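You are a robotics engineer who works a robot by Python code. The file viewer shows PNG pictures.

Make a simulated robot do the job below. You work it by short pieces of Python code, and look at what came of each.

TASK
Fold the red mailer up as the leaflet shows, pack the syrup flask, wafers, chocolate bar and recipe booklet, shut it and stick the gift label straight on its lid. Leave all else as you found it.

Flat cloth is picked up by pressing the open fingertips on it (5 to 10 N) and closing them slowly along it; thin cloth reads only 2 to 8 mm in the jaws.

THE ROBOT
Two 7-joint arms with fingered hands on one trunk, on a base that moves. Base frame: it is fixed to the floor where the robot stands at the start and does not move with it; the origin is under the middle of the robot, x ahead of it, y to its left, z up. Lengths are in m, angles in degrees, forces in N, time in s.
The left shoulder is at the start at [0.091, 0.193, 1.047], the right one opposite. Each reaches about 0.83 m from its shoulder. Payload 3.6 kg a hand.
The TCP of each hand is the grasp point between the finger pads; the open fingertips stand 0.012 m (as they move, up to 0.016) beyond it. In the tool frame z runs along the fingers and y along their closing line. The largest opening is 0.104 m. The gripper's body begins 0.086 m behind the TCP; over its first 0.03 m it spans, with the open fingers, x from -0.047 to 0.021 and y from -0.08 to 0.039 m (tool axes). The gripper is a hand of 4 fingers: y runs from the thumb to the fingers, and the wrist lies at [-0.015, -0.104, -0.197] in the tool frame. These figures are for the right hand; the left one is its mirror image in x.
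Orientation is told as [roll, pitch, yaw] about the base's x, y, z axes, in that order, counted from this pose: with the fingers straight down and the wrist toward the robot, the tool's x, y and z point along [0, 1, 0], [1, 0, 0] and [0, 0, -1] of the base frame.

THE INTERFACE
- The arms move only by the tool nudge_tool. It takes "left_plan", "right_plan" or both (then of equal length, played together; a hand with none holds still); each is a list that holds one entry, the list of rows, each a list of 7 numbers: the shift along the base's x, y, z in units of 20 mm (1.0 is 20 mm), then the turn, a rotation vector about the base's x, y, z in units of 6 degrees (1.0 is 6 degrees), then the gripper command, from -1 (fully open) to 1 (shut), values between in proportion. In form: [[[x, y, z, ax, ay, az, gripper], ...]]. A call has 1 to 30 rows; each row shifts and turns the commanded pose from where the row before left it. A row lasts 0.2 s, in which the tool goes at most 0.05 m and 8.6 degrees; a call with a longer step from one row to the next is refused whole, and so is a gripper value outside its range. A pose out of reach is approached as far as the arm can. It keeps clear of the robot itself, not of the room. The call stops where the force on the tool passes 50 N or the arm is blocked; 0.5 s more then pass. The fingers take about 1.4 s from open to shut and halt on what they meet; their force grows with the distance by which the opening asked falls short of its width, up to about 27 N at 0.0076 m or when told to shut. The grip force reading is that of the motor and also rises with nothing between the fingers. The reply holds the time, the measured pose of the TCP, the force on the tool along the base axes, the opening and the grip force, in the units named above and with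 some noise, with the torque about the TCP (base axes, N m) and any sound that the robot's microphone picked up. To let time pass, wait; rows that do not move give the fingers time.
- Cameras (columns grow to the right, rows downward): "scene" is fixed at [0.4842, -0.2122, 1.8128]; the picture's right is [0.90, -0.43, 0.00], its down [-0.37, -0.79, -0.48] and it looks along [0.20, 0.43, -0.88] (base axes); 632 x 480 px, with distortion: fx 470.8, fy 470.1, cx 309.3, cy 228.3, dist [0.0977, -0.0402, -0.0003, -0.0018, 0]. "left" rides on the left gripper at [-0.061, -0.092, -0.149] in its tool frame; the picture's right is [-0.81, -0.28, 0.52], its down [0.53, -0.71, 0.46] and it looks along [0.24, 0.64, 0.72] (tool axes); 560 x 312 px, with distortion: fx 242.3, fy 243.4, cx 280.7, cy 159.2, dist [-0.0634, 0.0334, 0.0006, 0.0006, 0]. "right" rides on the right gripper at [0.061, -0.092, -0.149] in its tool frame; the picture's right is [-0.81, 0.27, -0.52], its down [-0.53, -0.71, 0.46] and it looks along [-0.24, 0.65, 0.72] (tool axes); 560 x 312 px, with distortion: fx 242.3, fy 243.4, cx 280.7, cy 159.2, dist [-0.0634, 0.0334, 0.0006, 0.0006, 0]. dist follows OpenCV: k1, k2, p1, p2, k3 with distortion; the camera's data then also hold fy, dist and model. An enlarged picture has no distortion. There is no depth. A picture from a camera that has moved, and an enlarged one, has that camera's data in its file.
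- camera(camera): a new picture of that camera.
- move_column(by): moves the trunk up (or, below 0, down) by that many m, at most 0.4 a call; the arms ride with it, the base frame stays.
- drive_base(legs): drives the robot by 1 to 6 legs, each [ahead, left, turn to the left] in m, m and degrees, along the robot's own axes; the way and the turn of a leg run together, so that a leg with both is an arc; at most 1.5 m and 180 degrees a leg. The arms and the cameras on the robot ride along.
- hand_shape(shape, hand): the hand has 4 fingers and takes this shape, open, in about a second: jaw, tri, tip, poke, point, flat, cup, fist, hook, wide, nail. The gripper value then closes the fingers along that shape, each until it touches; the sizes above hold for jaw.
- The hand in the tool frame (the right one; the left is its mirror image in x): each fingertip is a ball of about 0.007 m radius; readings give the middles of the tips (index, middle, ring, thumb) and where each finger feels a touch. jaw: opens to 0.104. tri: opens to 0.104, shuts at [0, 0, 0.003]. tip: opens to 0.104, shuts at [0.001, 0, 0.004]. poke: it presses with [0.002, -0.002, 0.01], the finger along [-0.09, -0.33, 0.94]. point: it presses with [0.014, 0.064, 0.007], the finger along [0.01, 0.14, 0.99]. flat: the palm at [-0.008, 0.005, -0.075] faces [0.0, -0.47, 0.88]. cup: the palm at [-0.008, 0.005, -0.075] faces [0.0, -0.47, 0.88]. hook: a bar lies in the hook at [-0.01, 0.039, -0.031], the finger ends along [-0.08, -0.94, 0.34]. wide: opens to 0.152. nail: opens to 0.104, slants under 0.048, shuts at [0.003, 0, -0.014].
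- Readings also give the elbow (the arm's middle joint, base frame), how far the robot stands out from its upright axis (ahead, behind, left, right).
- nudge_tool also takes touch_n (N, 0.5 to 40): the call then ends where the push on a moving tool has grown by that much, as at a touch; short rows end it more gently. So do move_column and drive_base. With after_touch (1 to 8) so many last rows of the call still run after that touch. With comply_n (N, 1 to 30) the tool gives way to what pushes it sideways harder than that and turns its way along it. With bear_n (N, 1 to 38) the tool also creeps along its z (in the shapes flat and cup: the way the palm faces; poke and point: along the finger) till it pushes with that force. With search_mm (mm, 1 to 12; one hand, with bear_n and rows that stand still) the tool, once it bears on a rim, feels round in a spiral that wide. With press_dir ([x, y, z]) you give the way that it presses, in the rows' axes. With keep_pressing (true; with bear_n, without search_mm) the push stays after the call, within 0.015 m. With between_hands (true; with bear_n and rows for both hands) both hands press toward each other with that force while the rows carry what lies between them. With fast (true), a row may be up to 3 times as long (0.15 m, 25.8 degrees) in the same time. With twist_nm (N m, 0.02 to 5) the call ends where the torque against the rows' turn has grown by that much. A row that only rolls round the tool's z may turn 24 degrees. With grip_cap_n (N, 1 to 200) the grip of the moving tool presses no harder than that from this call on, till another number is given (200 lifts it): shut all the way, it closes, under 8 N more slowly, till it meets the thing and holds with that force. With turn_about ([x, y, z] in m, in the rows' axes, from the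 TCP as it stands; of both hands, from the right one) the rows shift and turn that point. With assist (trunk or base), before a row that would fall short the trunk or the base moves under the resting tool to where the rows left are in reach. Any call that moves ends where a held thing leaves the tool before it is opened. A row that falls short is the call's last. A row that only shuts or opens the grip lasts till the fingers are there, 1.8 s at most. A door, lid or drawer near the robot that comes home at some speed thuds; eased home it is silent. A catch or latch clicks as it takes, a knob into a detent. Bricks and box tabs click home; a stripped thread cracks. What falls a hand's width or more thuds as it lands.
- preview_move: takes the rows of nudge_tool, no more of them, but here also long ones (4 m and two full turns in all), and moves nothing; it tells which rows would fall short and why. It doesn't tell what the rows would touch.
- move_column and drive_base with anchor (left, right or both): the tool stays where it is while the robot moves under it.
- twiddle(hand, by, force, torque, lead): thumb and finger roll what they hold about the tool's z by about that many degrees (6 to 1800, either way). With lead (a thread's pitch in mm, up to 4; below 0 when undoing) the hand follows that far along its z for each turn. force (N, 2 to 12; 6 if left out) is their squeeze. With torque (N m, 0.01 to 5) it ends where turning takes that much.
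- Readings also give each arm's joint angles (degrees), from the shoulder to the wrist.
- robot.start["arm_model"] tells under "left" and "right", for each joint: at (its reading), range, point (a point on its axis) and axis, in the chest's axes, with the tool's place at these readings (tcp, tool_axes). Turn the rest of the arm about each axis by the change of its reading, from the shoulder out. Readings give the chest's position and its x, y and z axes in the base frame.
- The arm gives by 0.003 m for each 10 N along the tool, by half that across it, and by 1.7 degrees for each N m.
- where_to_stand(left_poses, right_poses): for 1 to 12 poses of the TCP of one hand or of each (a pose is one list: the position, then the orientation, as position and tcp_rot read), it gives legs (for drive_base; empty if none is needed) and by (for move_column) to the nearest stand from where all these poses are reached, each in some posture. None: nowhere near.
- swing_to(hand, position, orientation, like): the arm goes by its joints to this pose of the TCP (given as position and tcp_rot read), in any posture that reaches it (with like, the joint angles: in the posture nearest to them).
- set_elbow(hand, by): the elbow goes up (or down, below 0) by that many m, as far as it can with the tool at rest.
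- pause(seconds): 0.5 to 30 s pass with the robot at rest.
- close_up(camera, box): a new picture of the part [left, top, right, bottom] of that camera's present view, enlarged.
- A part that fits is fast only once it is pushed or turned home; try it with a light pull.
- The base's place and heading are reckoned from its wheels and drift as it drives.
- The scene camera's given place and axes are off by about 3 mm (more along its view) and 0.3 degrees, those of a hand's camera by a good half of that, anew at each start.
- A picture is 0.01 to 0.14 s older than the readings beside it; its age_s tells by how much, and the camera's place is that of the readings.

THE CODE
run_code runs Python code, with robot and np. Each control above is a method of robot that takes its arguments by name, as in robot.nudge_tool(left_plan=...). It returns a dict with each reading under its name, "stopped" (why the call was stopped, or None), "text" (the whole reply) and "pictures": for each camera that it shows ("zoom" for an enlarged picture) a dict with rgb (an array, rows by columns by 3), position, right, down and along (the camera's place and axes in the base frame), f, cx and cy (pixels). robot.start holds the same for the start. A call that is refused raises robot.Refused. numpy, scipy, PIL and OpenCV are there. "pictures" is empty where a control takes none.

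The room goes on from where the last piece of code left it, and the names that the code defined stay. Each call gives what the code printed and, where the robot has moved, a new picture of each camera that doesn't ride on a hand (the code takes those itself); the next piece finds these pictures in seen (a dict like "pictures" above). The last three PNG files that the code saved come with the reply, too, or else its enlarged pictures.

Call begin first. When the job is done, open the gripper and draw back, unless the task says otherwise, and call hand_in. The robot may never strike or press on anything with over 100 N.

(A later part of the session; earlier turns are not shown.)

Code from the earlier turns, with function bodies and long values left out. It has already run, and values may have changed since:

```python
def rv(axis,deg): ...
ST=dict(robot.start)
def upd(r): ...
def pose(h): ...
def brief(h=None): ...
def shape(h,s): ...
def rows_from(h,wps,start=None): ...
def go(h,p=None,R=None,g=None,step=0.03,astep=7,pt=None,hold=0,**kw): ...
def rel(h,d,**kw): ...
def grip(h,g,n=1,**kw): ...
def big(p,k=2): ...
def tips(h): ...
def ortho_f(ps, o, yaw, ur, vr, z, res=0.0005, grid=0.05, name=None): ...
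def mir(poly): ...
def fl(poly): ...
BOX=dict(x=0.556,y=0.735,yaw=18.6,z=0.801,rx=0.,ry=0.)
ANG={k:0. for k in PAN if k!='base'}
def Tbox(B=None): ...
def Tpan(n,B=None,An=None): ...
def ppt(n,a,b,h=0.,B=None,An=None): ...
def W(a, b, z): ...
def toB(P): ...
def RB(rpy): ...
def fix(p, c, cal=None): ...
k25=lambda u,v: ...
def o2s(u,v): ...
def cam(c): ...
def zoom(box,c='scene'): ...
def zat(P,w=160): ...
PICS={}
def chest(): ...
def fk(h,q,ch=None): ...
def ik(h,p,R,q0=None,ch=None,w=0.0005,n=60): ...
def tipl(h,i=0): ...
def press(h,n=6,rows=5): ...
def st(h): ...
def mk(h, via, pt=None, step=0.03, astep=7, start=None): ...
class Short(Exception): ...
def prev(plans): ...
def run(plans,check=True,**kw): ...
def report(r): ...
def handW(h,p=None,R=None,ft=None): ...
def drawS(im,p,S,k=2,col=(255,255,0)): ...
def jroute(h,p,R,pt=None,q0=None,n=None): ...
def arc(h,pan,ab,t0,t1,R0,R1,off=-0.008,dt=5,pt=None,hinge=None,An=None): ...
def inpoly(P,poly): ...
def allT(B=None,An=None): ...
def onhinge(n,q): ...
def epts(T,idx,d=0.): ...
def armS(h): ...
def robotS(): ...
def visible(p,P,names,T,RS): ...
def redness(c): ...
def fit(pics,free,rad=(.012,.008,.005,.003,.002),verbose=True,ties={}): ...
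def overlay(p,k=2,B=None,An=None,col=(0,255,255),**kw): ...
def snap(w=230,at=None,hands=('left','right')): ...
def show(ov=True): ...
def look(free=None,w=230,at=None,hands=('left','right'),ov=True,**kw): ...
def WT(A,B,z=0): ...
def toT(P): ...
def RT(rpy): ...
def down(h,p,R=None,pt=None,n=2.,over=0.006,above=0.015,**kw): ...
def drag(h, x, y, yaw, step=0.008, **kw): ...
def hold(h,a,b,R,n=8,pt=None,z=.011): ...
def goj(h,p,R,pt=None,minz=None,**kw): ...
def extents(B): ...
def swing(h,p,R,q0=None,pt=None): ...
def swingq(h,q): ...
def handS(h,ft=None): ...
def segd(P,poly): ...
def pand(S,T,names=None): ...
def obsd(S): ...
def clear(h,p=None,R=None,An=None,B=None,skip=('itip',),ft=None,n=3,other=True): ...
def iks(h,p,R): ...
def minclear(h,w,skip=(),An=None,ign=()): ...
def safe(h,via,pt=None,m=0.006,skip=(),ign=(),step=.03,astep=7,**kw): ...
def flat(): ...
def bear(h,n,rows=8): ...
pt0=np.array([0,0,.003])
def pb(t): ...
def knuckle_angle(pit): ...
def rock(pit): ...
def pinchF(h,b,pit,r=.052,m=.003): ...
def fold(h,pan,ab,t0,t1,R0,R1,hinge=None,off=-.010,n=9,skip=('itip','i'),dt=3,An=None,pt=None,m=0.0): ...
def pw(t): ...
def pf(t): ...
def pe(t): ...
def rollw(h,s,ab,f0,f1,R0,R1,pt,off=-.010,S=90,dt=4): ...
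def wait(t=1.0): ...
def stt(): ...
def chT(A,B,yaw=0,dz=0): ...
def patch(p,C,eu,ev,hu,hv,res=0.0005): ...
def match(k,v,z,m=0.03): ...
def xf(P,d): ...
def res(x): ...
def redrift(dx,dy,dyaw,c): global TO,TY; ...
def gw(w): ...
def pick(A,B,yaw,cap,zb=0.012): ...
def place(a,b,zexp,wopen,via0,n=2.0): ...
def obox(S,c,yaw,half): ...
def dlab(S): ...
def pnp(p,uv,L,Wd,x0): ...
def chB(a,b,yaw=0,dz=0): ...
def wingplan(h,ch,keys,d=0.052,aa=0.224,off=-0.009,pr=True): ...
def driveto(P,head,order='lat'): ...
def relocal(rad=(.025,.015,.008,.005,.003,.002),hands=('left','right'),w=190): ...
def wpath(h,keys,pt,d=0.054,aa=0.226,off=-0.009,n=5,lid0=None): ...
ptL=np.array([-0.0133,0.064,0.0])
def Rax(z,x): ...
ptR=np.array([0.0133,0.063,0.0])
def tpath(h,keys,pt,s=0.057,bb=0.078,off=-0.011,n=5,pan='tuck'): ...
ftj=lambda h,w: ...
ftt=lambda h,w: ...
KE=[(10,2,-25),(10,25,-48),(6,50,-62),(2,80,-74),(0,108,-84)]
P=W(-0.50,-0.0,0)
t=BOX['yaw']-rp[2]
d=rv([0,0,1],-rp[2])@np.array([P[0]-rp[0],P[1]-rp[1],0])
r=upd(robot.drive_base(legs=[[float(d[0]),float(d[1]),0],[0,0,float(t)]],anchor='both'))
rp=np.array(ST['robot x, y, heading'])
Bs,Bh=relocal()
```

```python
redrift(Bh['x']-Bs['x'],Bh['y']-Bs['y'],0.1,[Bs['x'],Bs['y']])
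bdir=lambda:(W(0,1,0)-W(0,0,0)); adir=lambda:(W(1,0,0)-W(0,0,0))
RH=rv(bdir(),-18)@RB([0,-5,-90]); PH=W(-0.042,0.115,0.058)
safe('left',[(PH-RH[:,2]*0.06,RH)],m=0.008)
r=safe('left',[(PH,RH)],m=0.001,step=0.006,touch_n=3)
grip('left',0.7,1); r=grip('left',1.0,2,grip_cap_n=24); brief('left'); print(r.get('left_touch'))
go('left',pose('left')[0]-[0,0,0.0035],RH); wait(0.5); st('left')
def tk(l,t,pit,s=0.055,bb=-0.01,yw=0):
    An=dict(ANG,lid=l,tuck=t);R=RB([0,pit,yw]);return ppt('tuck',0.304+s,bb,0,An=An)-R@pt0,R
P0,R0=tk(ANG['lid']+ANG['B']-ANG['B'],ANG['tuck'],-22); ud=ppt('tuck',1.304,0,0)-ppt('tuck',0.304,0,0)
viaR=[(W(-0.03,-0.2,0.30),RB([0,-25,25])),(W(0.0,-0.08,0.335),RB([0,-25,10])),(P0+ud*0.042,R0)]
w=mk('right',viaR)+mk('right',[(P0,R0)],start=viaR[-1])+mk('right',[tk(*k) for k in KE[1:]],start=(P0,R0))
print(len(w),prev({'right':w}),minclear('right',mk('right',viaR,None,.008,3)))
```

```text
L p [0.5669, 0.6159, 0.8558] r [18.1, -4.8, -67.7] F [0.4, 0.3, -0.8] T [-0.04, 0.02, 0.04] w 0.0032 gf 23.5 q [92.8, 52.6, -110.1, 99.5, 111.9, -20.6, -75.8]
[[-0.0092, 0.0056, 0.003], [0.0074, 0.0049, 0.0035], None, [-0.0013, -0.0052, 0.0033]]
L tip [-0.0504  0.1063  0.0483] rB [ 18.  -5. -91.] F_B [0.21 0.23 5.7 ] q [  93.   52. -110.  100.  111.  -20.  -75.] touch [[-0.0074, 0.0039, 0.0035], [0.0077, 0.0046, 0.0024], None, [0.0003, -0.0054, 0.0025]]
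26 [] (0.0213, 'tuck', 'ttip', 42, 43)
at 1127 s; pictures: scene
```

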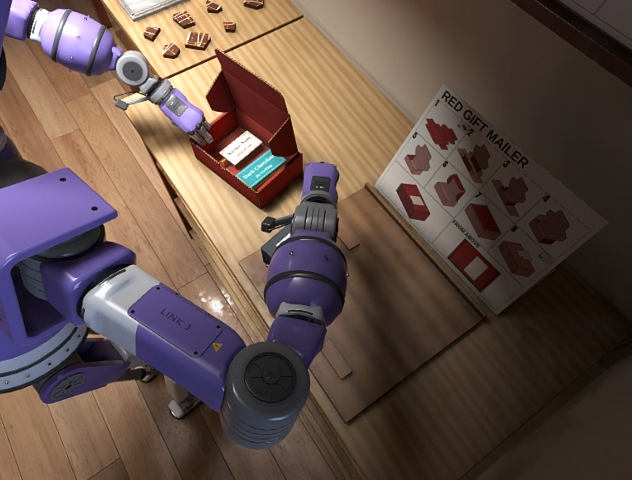

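```python
safe('right',viaR,m=0.01); 
r=safe('right',[(P0,R0)],m=0.001,step=0.006,touch_n=3); st('right')
grip('right',0.75,1); r=grip('right',1.0,2,grip_cap_n=16); brief('right'); print(r.get('right_touch'))
look(['lid','tuck','x','y','yaw'],w=220,at=W(0.03,0.0,0.13),rad=(.012,.008,.005,.003,.002))
print(np.linalg.inv(Tpan('tuck'))@np.r_[pose('right')[0]+R0@pt0,1])
```

```text
R tip [ 0.0634 -0.0026  0.2877] rB [  0. -22.   0.] F_B [0.17 0.14 0.  ] q [ 96.  26. -83. 115.  22. -91.  84.] touch None
R p [0.6968, 0.5346, 1.0829] r [0.3, -22.3, 24.5] F [0.5, -1.1, 0.6] T [-0.07, 0.04, 0.03] w 0.0009 gf 15.1 q [96.2, 26.5, -82.8, 115.1, 21.8, -90.5, 83.5]
[[0.0064, 0.0005, 0.0039], [-0.0111, 0.001, 0.0018], [-0.0278, 0.001, -0.0002], [-0.0003, -0.002, 0.0028]]
fit {'lid': (9.3, ''), 'tuck': (2.4, 59), 'x': 650.3, 'y': 527.2, 'yaw': 23.5} med 0.5
[ 0.3577 -0.0118 -0.002   1.    ]
at 1134 s; pictures: scene, a.png, b.png
```

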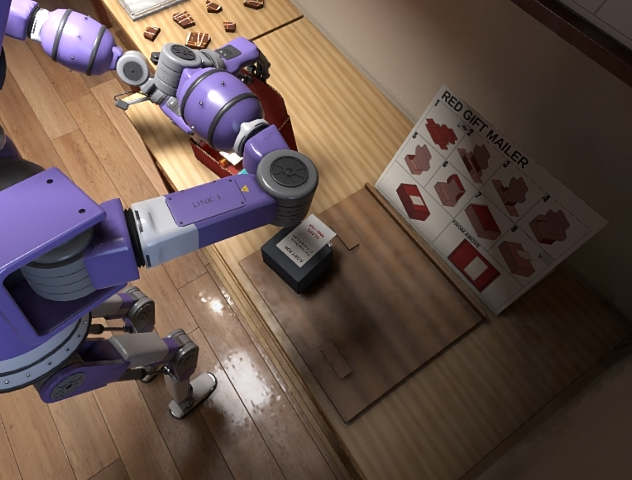

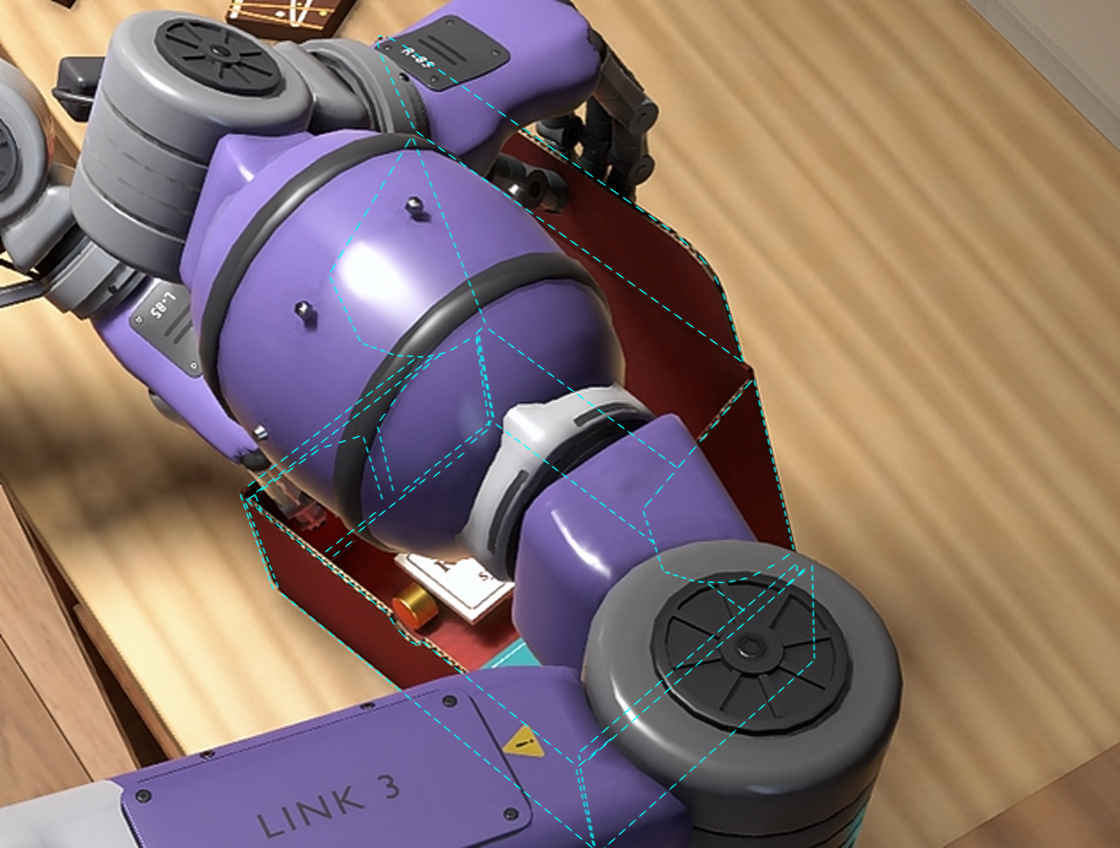

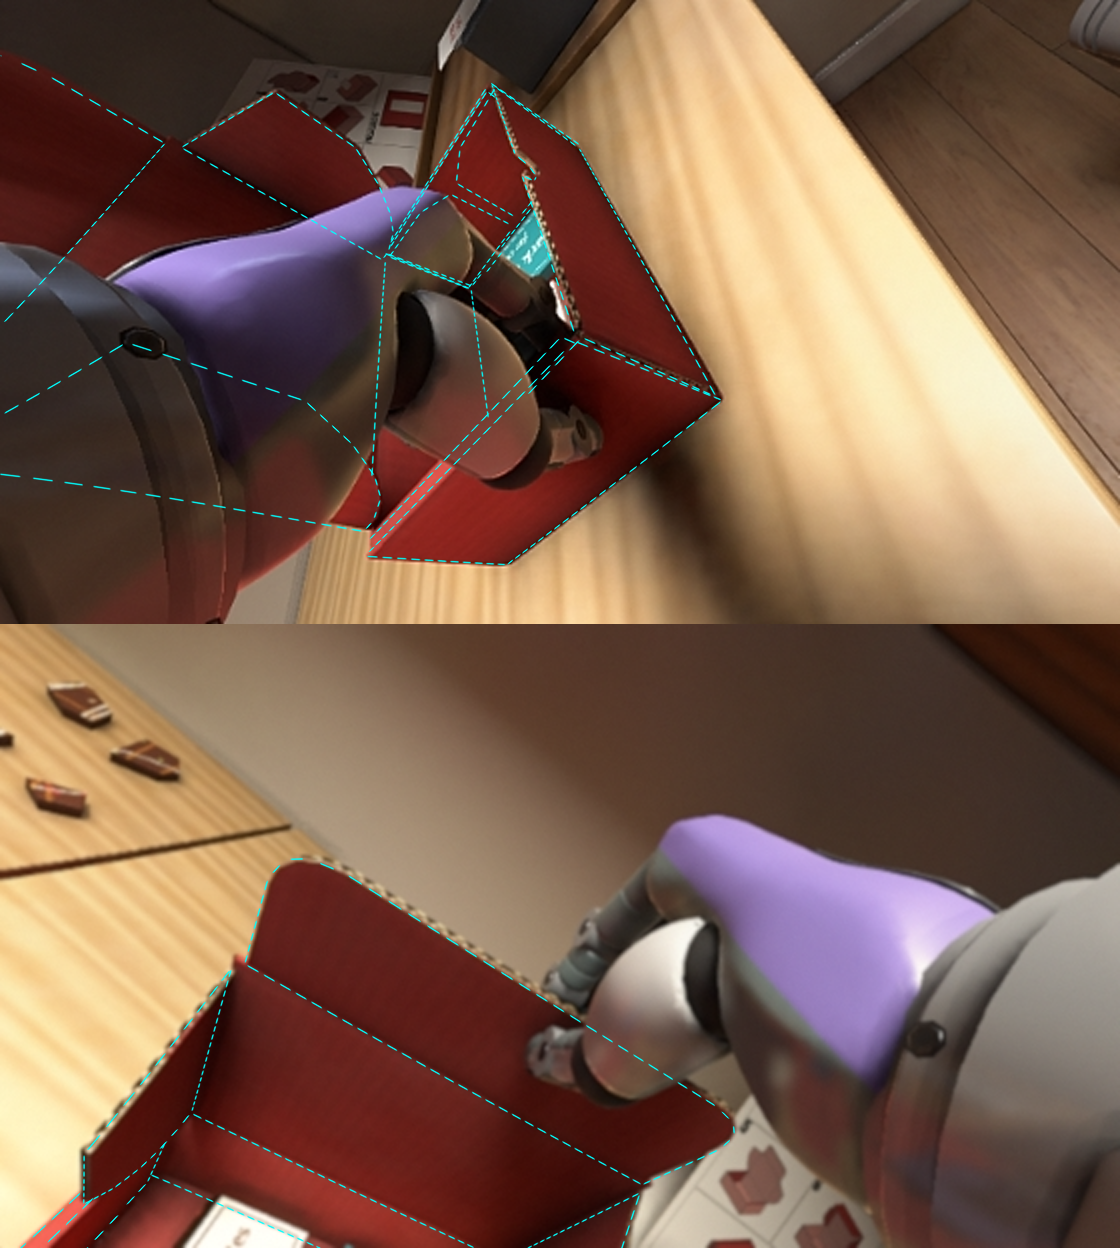

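```python
def tkpath(keys,n=5,**kw):
    w=[]
    for k0,k1 in zip(keys[:-1],keys[1:]):
        k0=np.array(k0,float);k1=np.array(k1,float);m=max(1,int(np.ceil(np.abs((k1-k0)*[2.5,1,1]).max()/n)))
        for i in range(1,m+1): w.append(tk(*(k0+(k1-k0)*i/m),**kw)+(None,))
    return w
w=tkpath([(9.3,2.4,-22),(12,12,-45),(12,30,-56),(9,50,-64)],s=0.054,bb=-0.0118)
r=run({'right':w},touch_n=11); st('right'); st('left')
ANG.update(lid=9,tuck=50)
look(['lid','tuck','B','x','y','yaw'],w=220,at=W(0.03,0.0,0.13),rad=(.02,.012,.008,.005,.003,.002))
print(np.linalg.inv(Tpan('tuck'))@np.r_[pose('right')[0]+pose('right')[1]@pt0,1])
```

```text
STOPPED: stopped in row 13 (right hand): the force on the tool changed by as much as was asked; the commanded
R tip [ 0.0121 -0.0052  0.2705] rB [ -0. -62.   1.] F_B [-1.26 -0.65  3.4 ] q [  84.   24. -106.  120.  -40. -103.   98.] touch [[0.0048, 0.0014, 0.0024], [-0.0106, 0.0032, 0.0026], [-0.028, 0.0034, -0.0005], [-0.0007, -0.0022, 0.004]]
L tip [-0.047   0.106   0.0492] rB [ 18.  -5. -91.] F_B [-0.07  1.34  1.  ] q [  92.   52. -110.   99.  111.  -20.  -75.] touch [[-0.0074, 0.004, 0.0045], [0.0077, 0.0031, 0.0027], None, [0.0, -0.005, 0.0033]]
fit {'lid': (17.9, ''), 'tuck': (20.3, 70), 'B': (89.0, 14), 'x': 653.7, 'y': 529.6, 'yaw': 24.1} med 0.5
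[ 0.3564 -0.011  -0.0009  1.    ]
at 1138 s; pictures: scene, a.png, b.png
```

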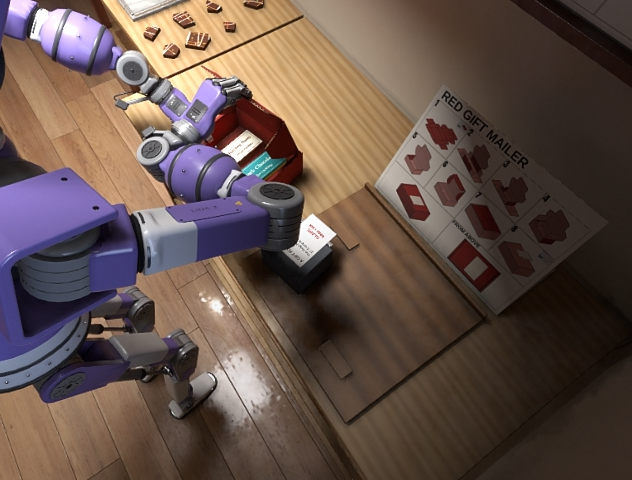

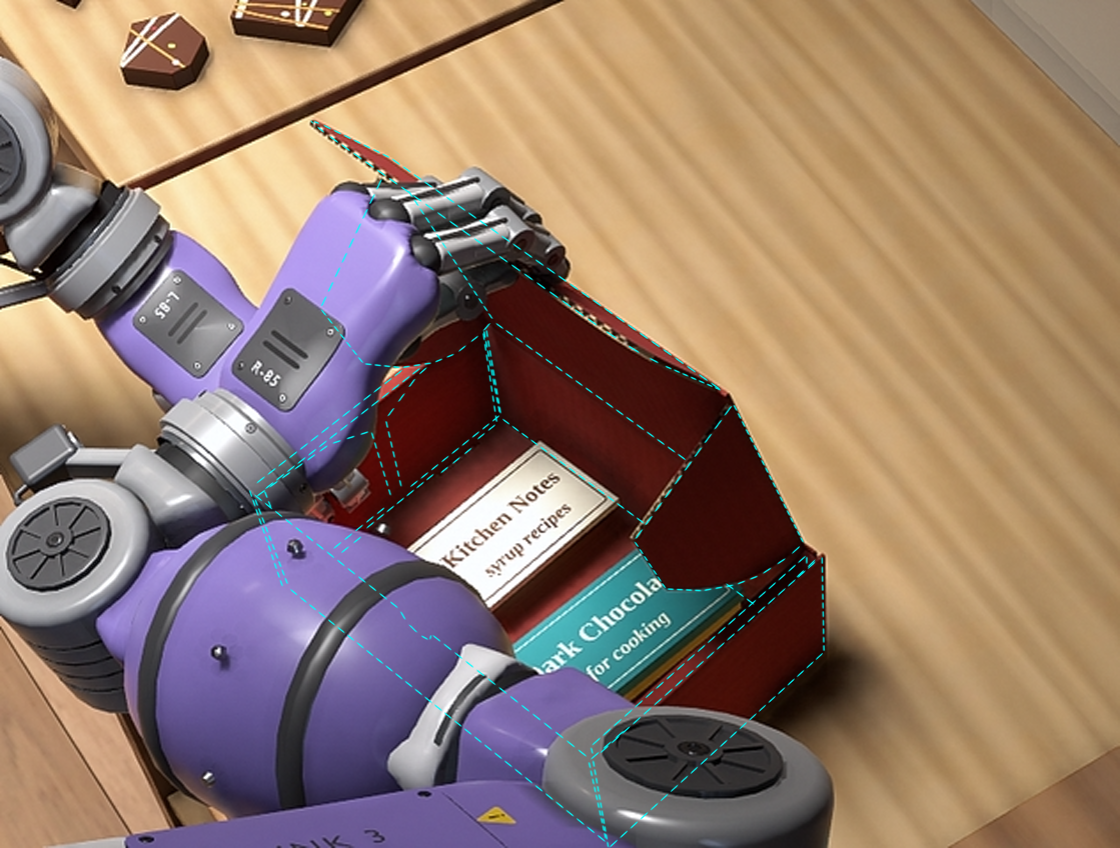

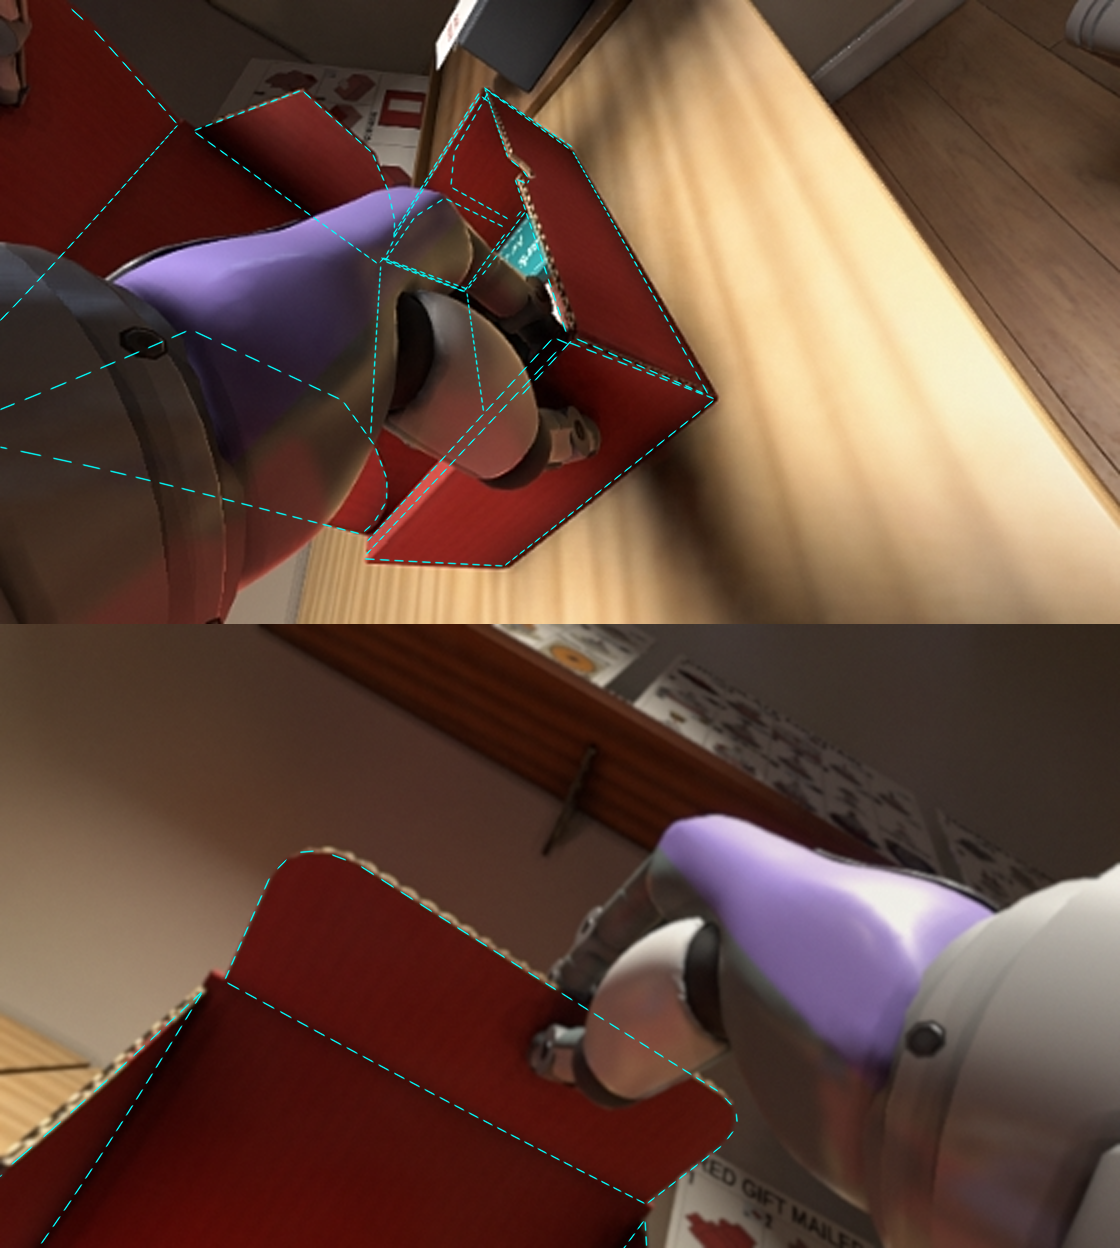

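```python
go('left',pose('left')[0]-[0,0,0.003]); 
def crease(h='right'):
    wait(0.5); p,R=pose(h); F=np.array(ST[h+'_mean force']); Tq=np.array(ST[h+'_torque'])
    snap(220,W(0.03,0,0.13)); fit(list(PICS.values()),['lid','tuck','x','y','yaw'],rad=(.012,.008,.005,.003,.002),verbose=False)
    c=ppt('tuck',0.304,0,0); hg=ppt('lid',0.1543,0,0); ax=-bdir()
    tt=-(Tq+np.cross(p-c,F))@ax; tl=-(Tq+np.cross(p-hg,F))@ax
    print('lid',round(ANG['lid'],1),'tuck',round(ANG['tuck'],1),'F',(rv([0,0,1],-BOX['yaw'])@F).round(1),'Thand',round(-Tq@ax,3),'tau_t',round(tt,3),'tau_l',round(tl,3),'s',(np.linalg.inv(Tpan('tuck'))@np.r_[p+R@pt0,1])[:3].round(4),round(BOX['x'],4),round(BOX['yaw'],1))
crease(); st('left')
for k in [(16,30,-63),(15,38,-64),(14,46,-66)]:
    P,R=tk(*k,s=0.0525,bb=-0.011); r=go('right',P,R,step=0.003,astep=2,touch_n=12); crease()
    if r['stopped']: break
show()
```

```text
lid 17.5 tuck 20.2 F [-1.7 -1.8  3.8] Thand 0.164 tau_t 0.223 tau_l 0.143 s [ 0.3573 -0.01    0.0002] 0.6535 24.3
L tip [-0.0479  0.1053  0.0479] rB [ 18.  -5. -91.] F_B [-2.42  2.19  5.6 ] q [  92.   52. -110.   99.  112.  -20.  -76.] touch [[-0.0055, 0.0049, 0.0038], [0.0077, 0.0038, 0.0031], None, [0.0013, -0.0063, 0.0034]]
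lid 16.9 tuck 25.0 F [-2.8  0.3  6.6] Thand 0.148 tau_t 0.278 tau_l 0.143 s [ 0.3573 -0.0106 -0.0001] 0.6533 24.2
lid 15.8 tuck 37.8 F [-3.4  1.1  9.3] Thand -0.013 tau_t 0.268 tau_l 0.136 s [ 0.3557 -0.011  -0.002 ] 0.6543 24.1
lid 15.0 tuck 46.5 F [-2.7  1.4  7.4] Thand 0.02 tau_t 0.295 tau_l 0.176 s [ 0.3564 -0.0107 -0.0016] 0.6554 24.1
at 1143 s; pictures: scene, a.png, b.png
```

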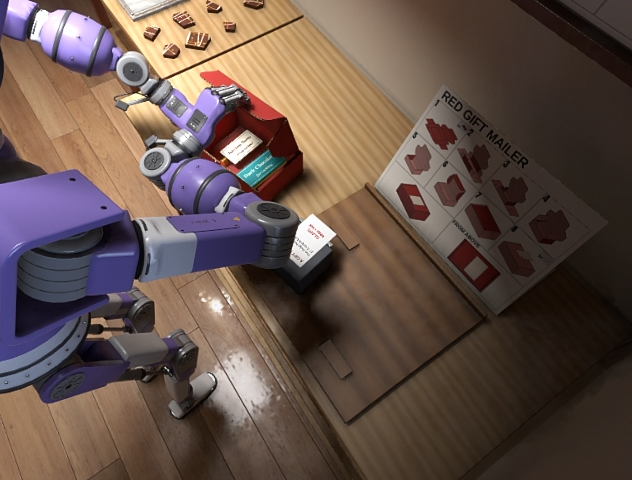

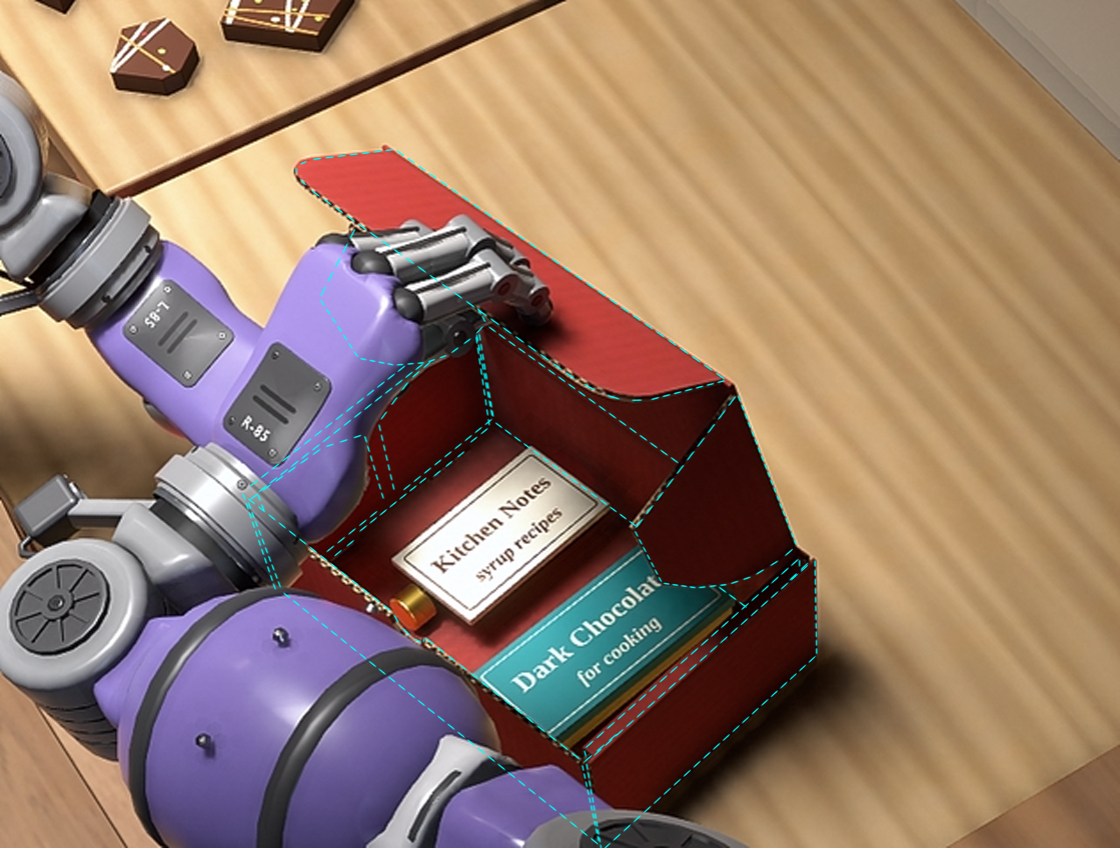

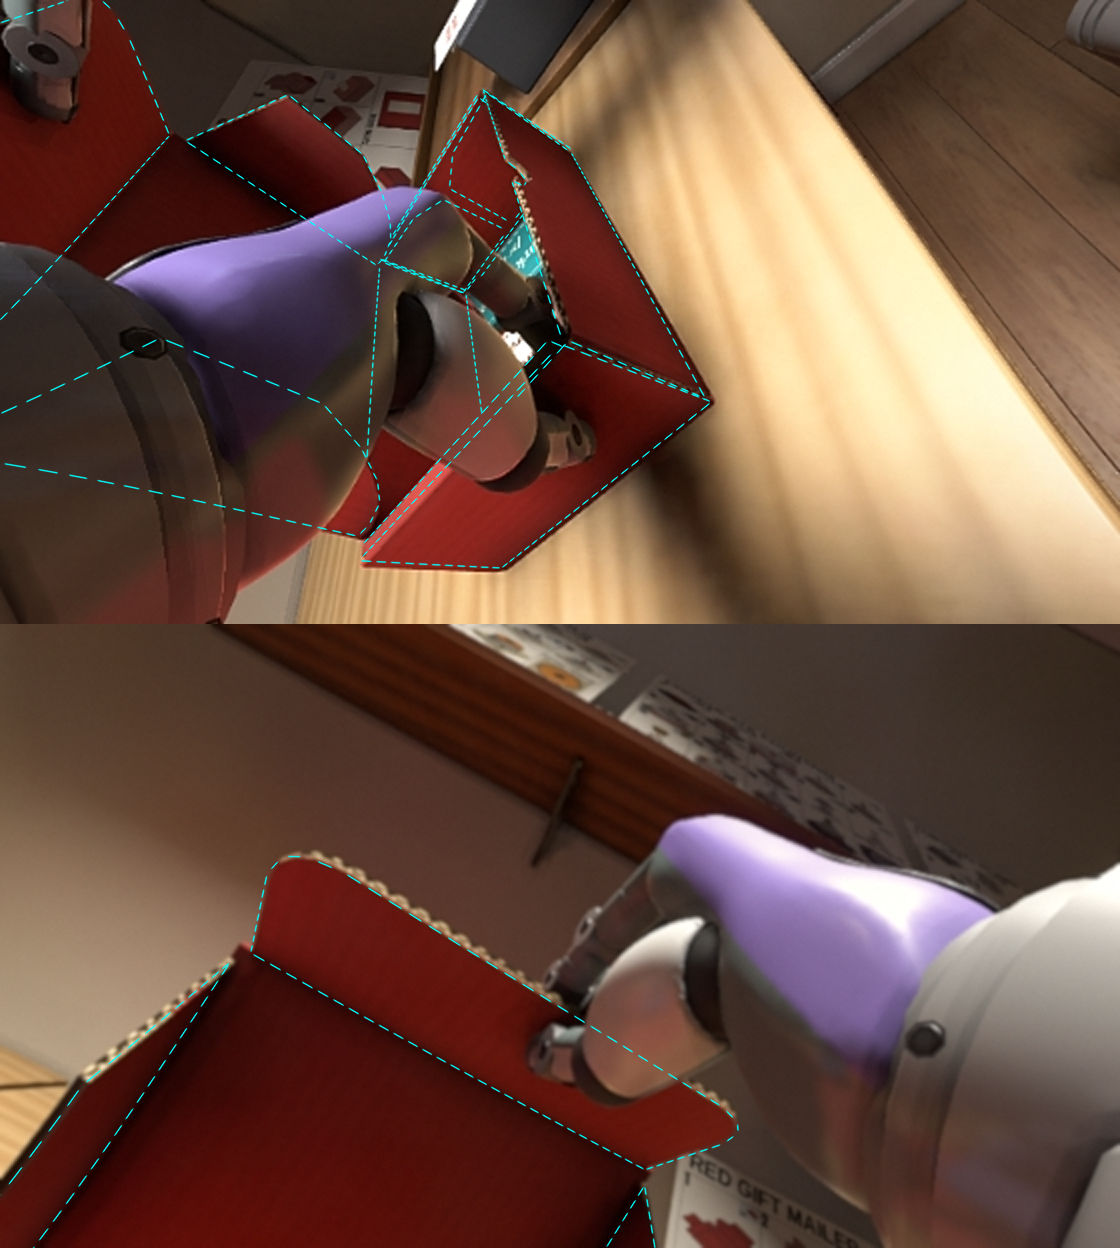

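```python
print(ST['right_joint angles'])
for ks in ([(15,46.5,-66),(11,70,-78)],[(11,70,-78),(6,95,-88)]):
    w=tkpath(ks,n=3,s=0.0525,bb=-0.011); print(prev({'right':w}), minclear('right',w[-1:],('itip','mtip','rtip','ttip'),An=dict(ANG,lid=ks[1][0],tuck=ks[1][1])))
    r=run({'right':w},touch_n=10); ANG.update(lid=ks[1][0],tuck=ks[1][1]); crease(); print(ST['right_joint angles'],toB(ST['right_elbow']))
    if r['stopped']: break
show()
```

```text
[76.5, 25.1, -102.6, 116.2, -49.8, -99.4, 96.8]
[] (0.0143, 'tuck', 'th', 0, 1)
lid 10.2 tuck 74.6 F [-2.5  1.1  4.7] Thand -0.076 tau_t 0.161 tau_l -0.091 s [ 0.3564 -0.0106 -0.0018] 0.6543 24.3
[70.8, 23.0, -104.2, 104.1, -66.2, -98.5, 103.7] [-0.2312 -0.298   0.2734]
[] (0.0117, 'tuck', 'th', 0, 1)
lid 6.1 tuck 97.8 F [-1.4  3.   4.7] Thand -0.105 tau_t 0.167 tau_l 0.016 s [ 0.3567 -0.0117 -0.0019] 0.6541 24.4
[66.4, 20.0, -103.0, 89.9, -77.5, -98.0, 112.6] [-0.2404 -0.2769  0.2522]
at 1149 s; pictures: scene, a.png, b.png
```

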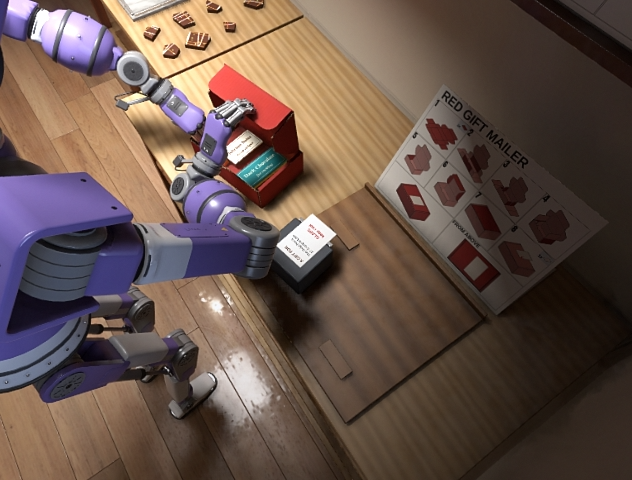

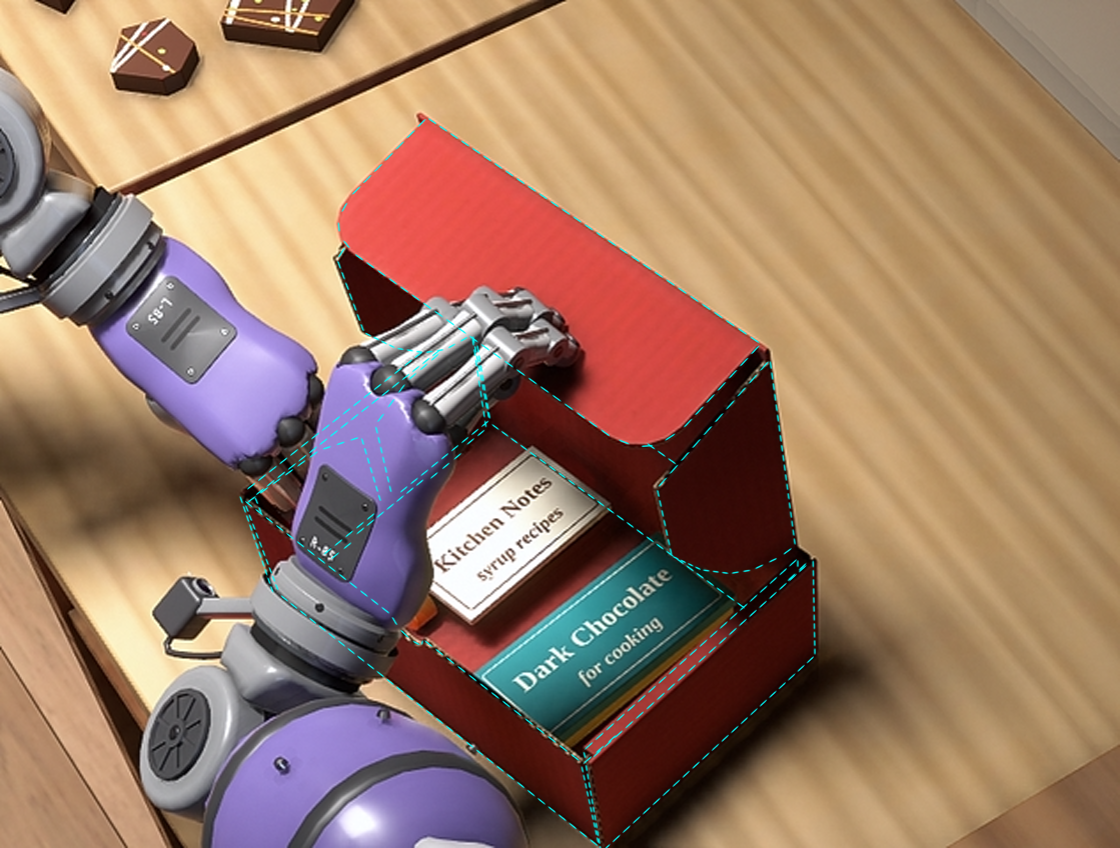

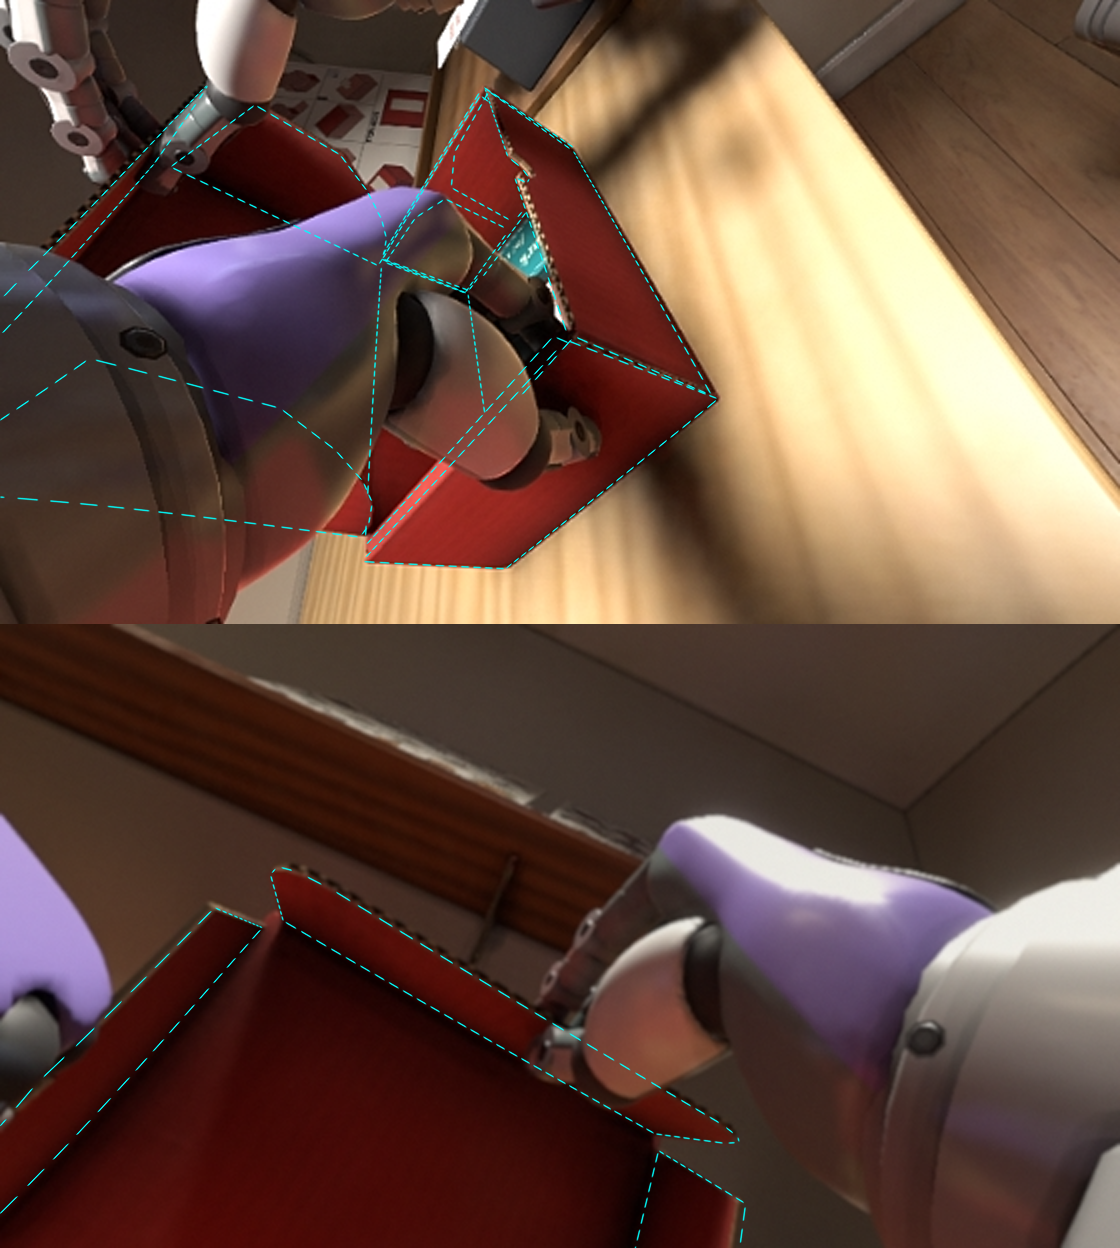

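```python
w=tkpath([(6,95,-88),(8,68,-76)],n=3,s=0.0525,bb=-0.011); run({'right':w}); ANG.update(lid=8,tuck=70); crease()
grip('right',0.35,2,grip_cap_n=200); st('right')
p,R=pose('right'); go('right',p-R[:,2]*0.045,R,step=0.01)
look(['lid','tuck','WL','WR','B'],w=220,at=W(0.03,0.0,0.13),rad=(.02,.012,.008,.005,.003,.002))
```

```text
lid 7.0 tuck 73.5 F [-0.3  2.6  0.5] Thand 0.002 tau_t 0.028 tau_l -0.01 s [ 0.3568 -0.0098 -0.0015] 0.6547 24.1
R tip [ 0.0188 -0.006   0.2636] rB [  2. -75.  -1.] F_B [-0.19  0.31  0.7 ] q [ 68.  25. -98. 106. -65. -93. 102.] touch None
fit {'lid': (8.2, ''), 'tuck': (66.7, 128), 'WL': (94.9, 38), 'WR': (95.9, 79), 'B': (88.3, 12)} med 0.43
at 1155 s; pictures: scene, a.png, b.png
```

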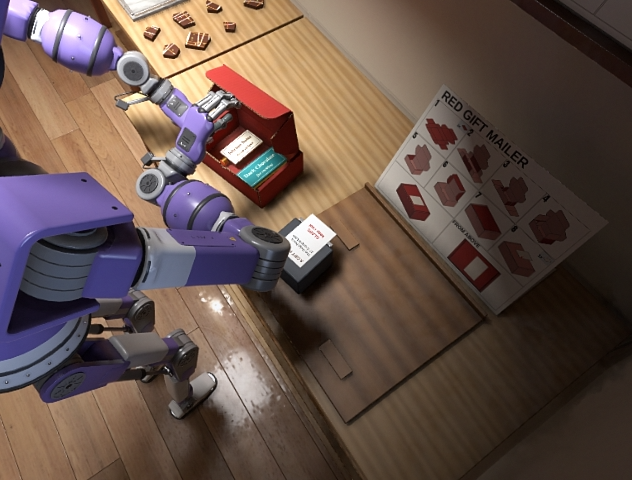

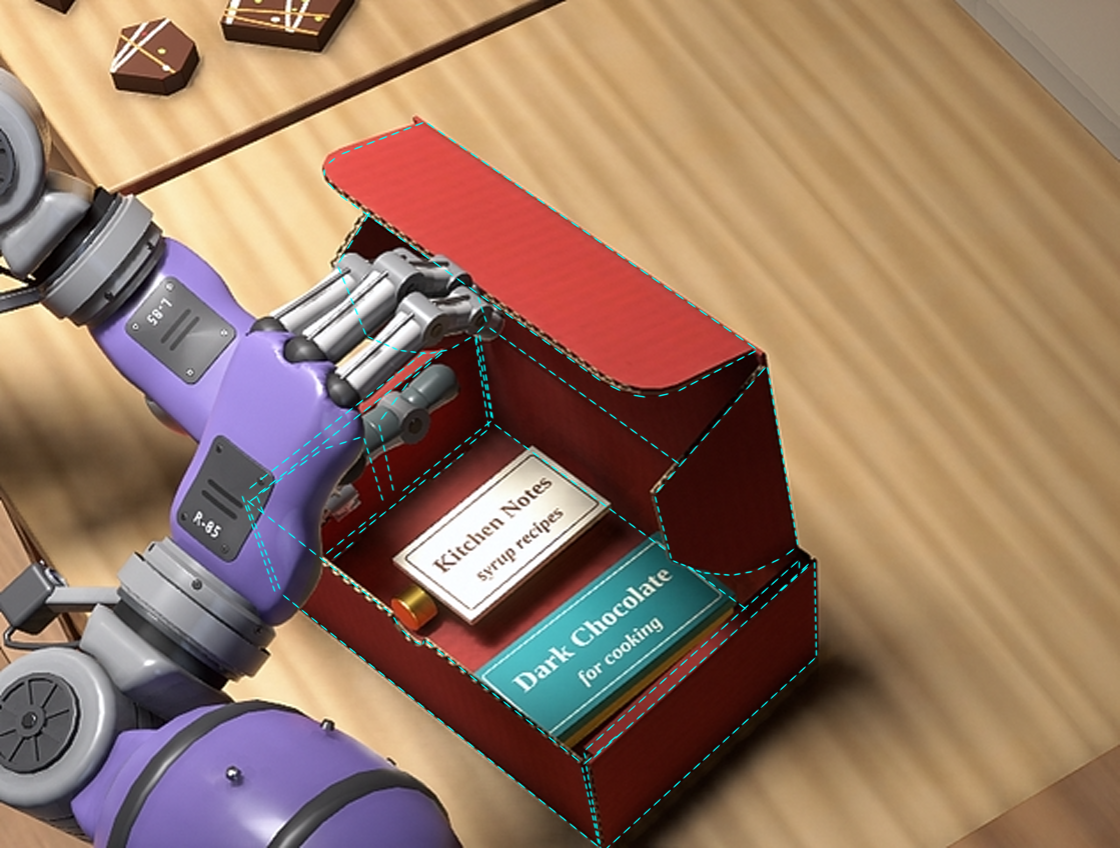

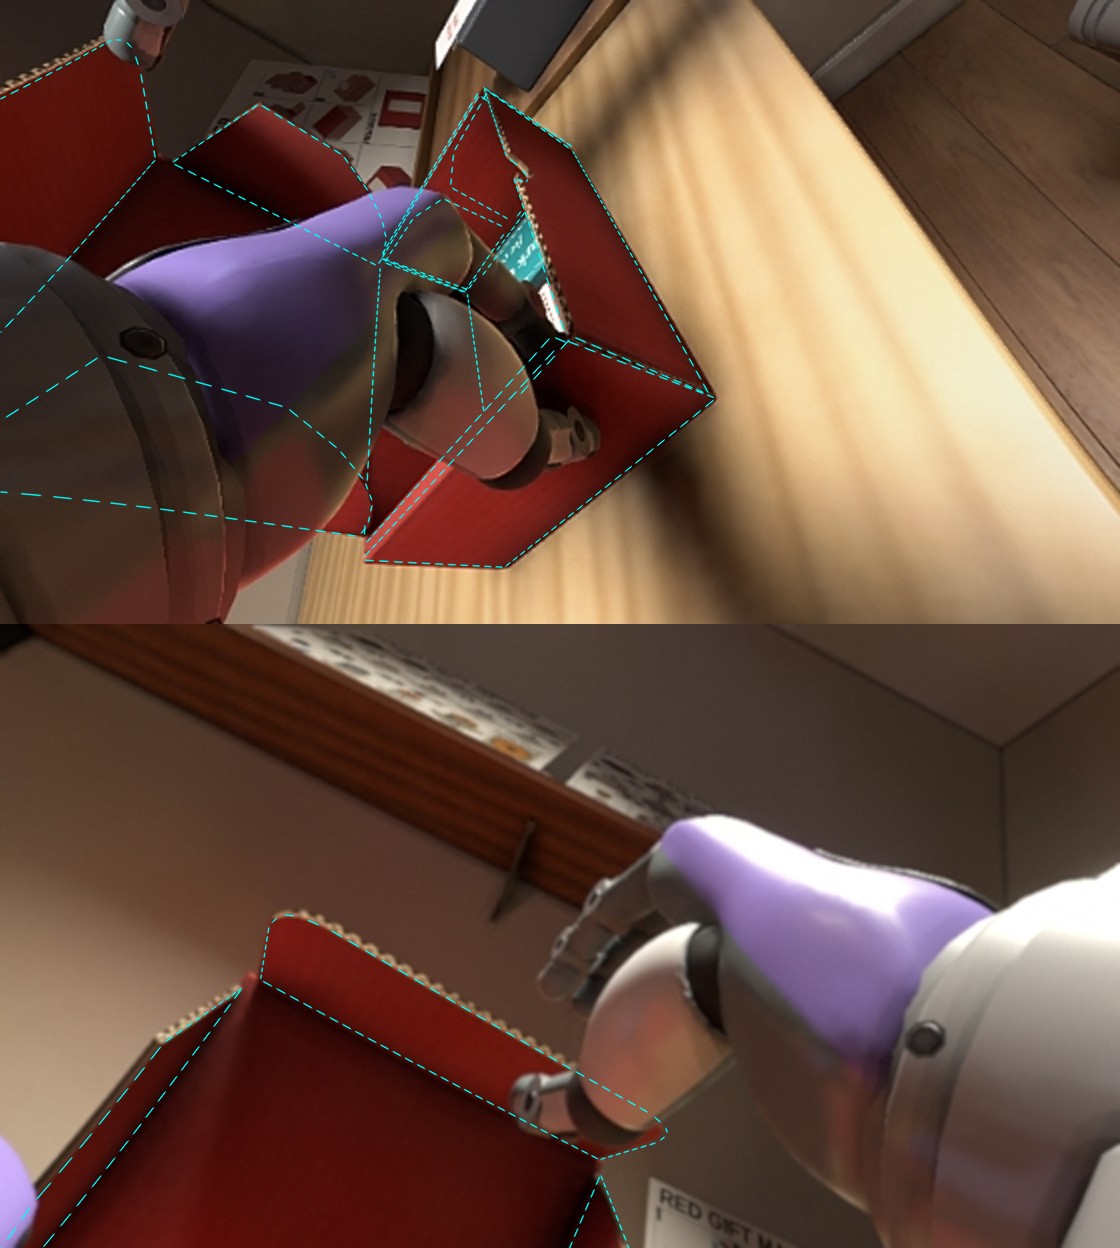

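```python
go('left',pose('left')[0]+[0,0,0.002]); grip('left',0.4,2,grip_cap_n=200)
p,R=pose('left'); go('left',p-R[:,2]*0.06,R,step=0.012)
safe('left',[(W(-0.01,0.24,0.17),RB([0,-15,-70]))],m=0.008); grip('left',-1,1); shape('left','point')
safe('right',[(W(-0.07,-0.04,0.27),RB([0,-50,10]))],m=0.008); grip('right',-1,1); shape('right','point'); print(ST['right_fingertips'],ST['left_fingertips'])
st('right'); st('left')
look(['lid','tuck','x','y','yaw','B'],w=220,at=W(0.03,0.0,0.13),rad=(.012,.008,.005,.003,.002))
K1=[(67,8,[0,-28,15]),(80,12,[0,-28,15]),(84,35,[0,-32,15]),(84,56,[0,-40,15])]
w1=tpath('right',K1,ptR,s=0.043,bb=0.0,off=-0.010,n=5)
Pa=ppt('tuck',0.347,0,-0.03); viaR=[(Pa+[0,0,0.01],RB(K1[0][2]))]
wa=mk('right',viaR,ptR); print(prev({'right':(wa+w1)[:30]}),len(wa+w1),minclear('right',mk('right',viaR,ptR,.008,3)))
```

```text
[[0.0136, 0.066, -0.0018], [-0.0098, -0.0077, -0.0525], [-0.0245, -0.0107, -0.0571], [0.0172, 0.0328, -0.027]] [[-0.0138, 0.0624, 0.0001], [0.0095, -0.0065, -0.058], [0.0242, -0.0093, -0.0626], [-0.0183, 0.031, -0.0269]]
R tip [-0.0331 -0.0196  0.3247] rB [  0. -50.  10.] F_B [-0.28  0.35  0.4 ] q [ 71.  40. -91. 142. -35. -90.  84.] touch None
L tip [-0.0058  0.1805  0.1882] rB [ -0. -15. -70.] F_B [-0.2  -0.46 -0.7 ] q [ 96.  67. -97.  87. 141. -48. -80.] touch None
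fit {'lid': (7.4, ''), 'tuck': (66.7, 168), 'x': 652.0, 'y': 528.0, 'yaw': 24.4, 'B': (88.9, 21)} med 0.43
clear (-0.0041, 'tuck', 'm', 0, 1)
[] 29 (0.0207, 'tuck', 'm', 7, 8)
at 1172 s; pictures: scene, a.png, b.png
```

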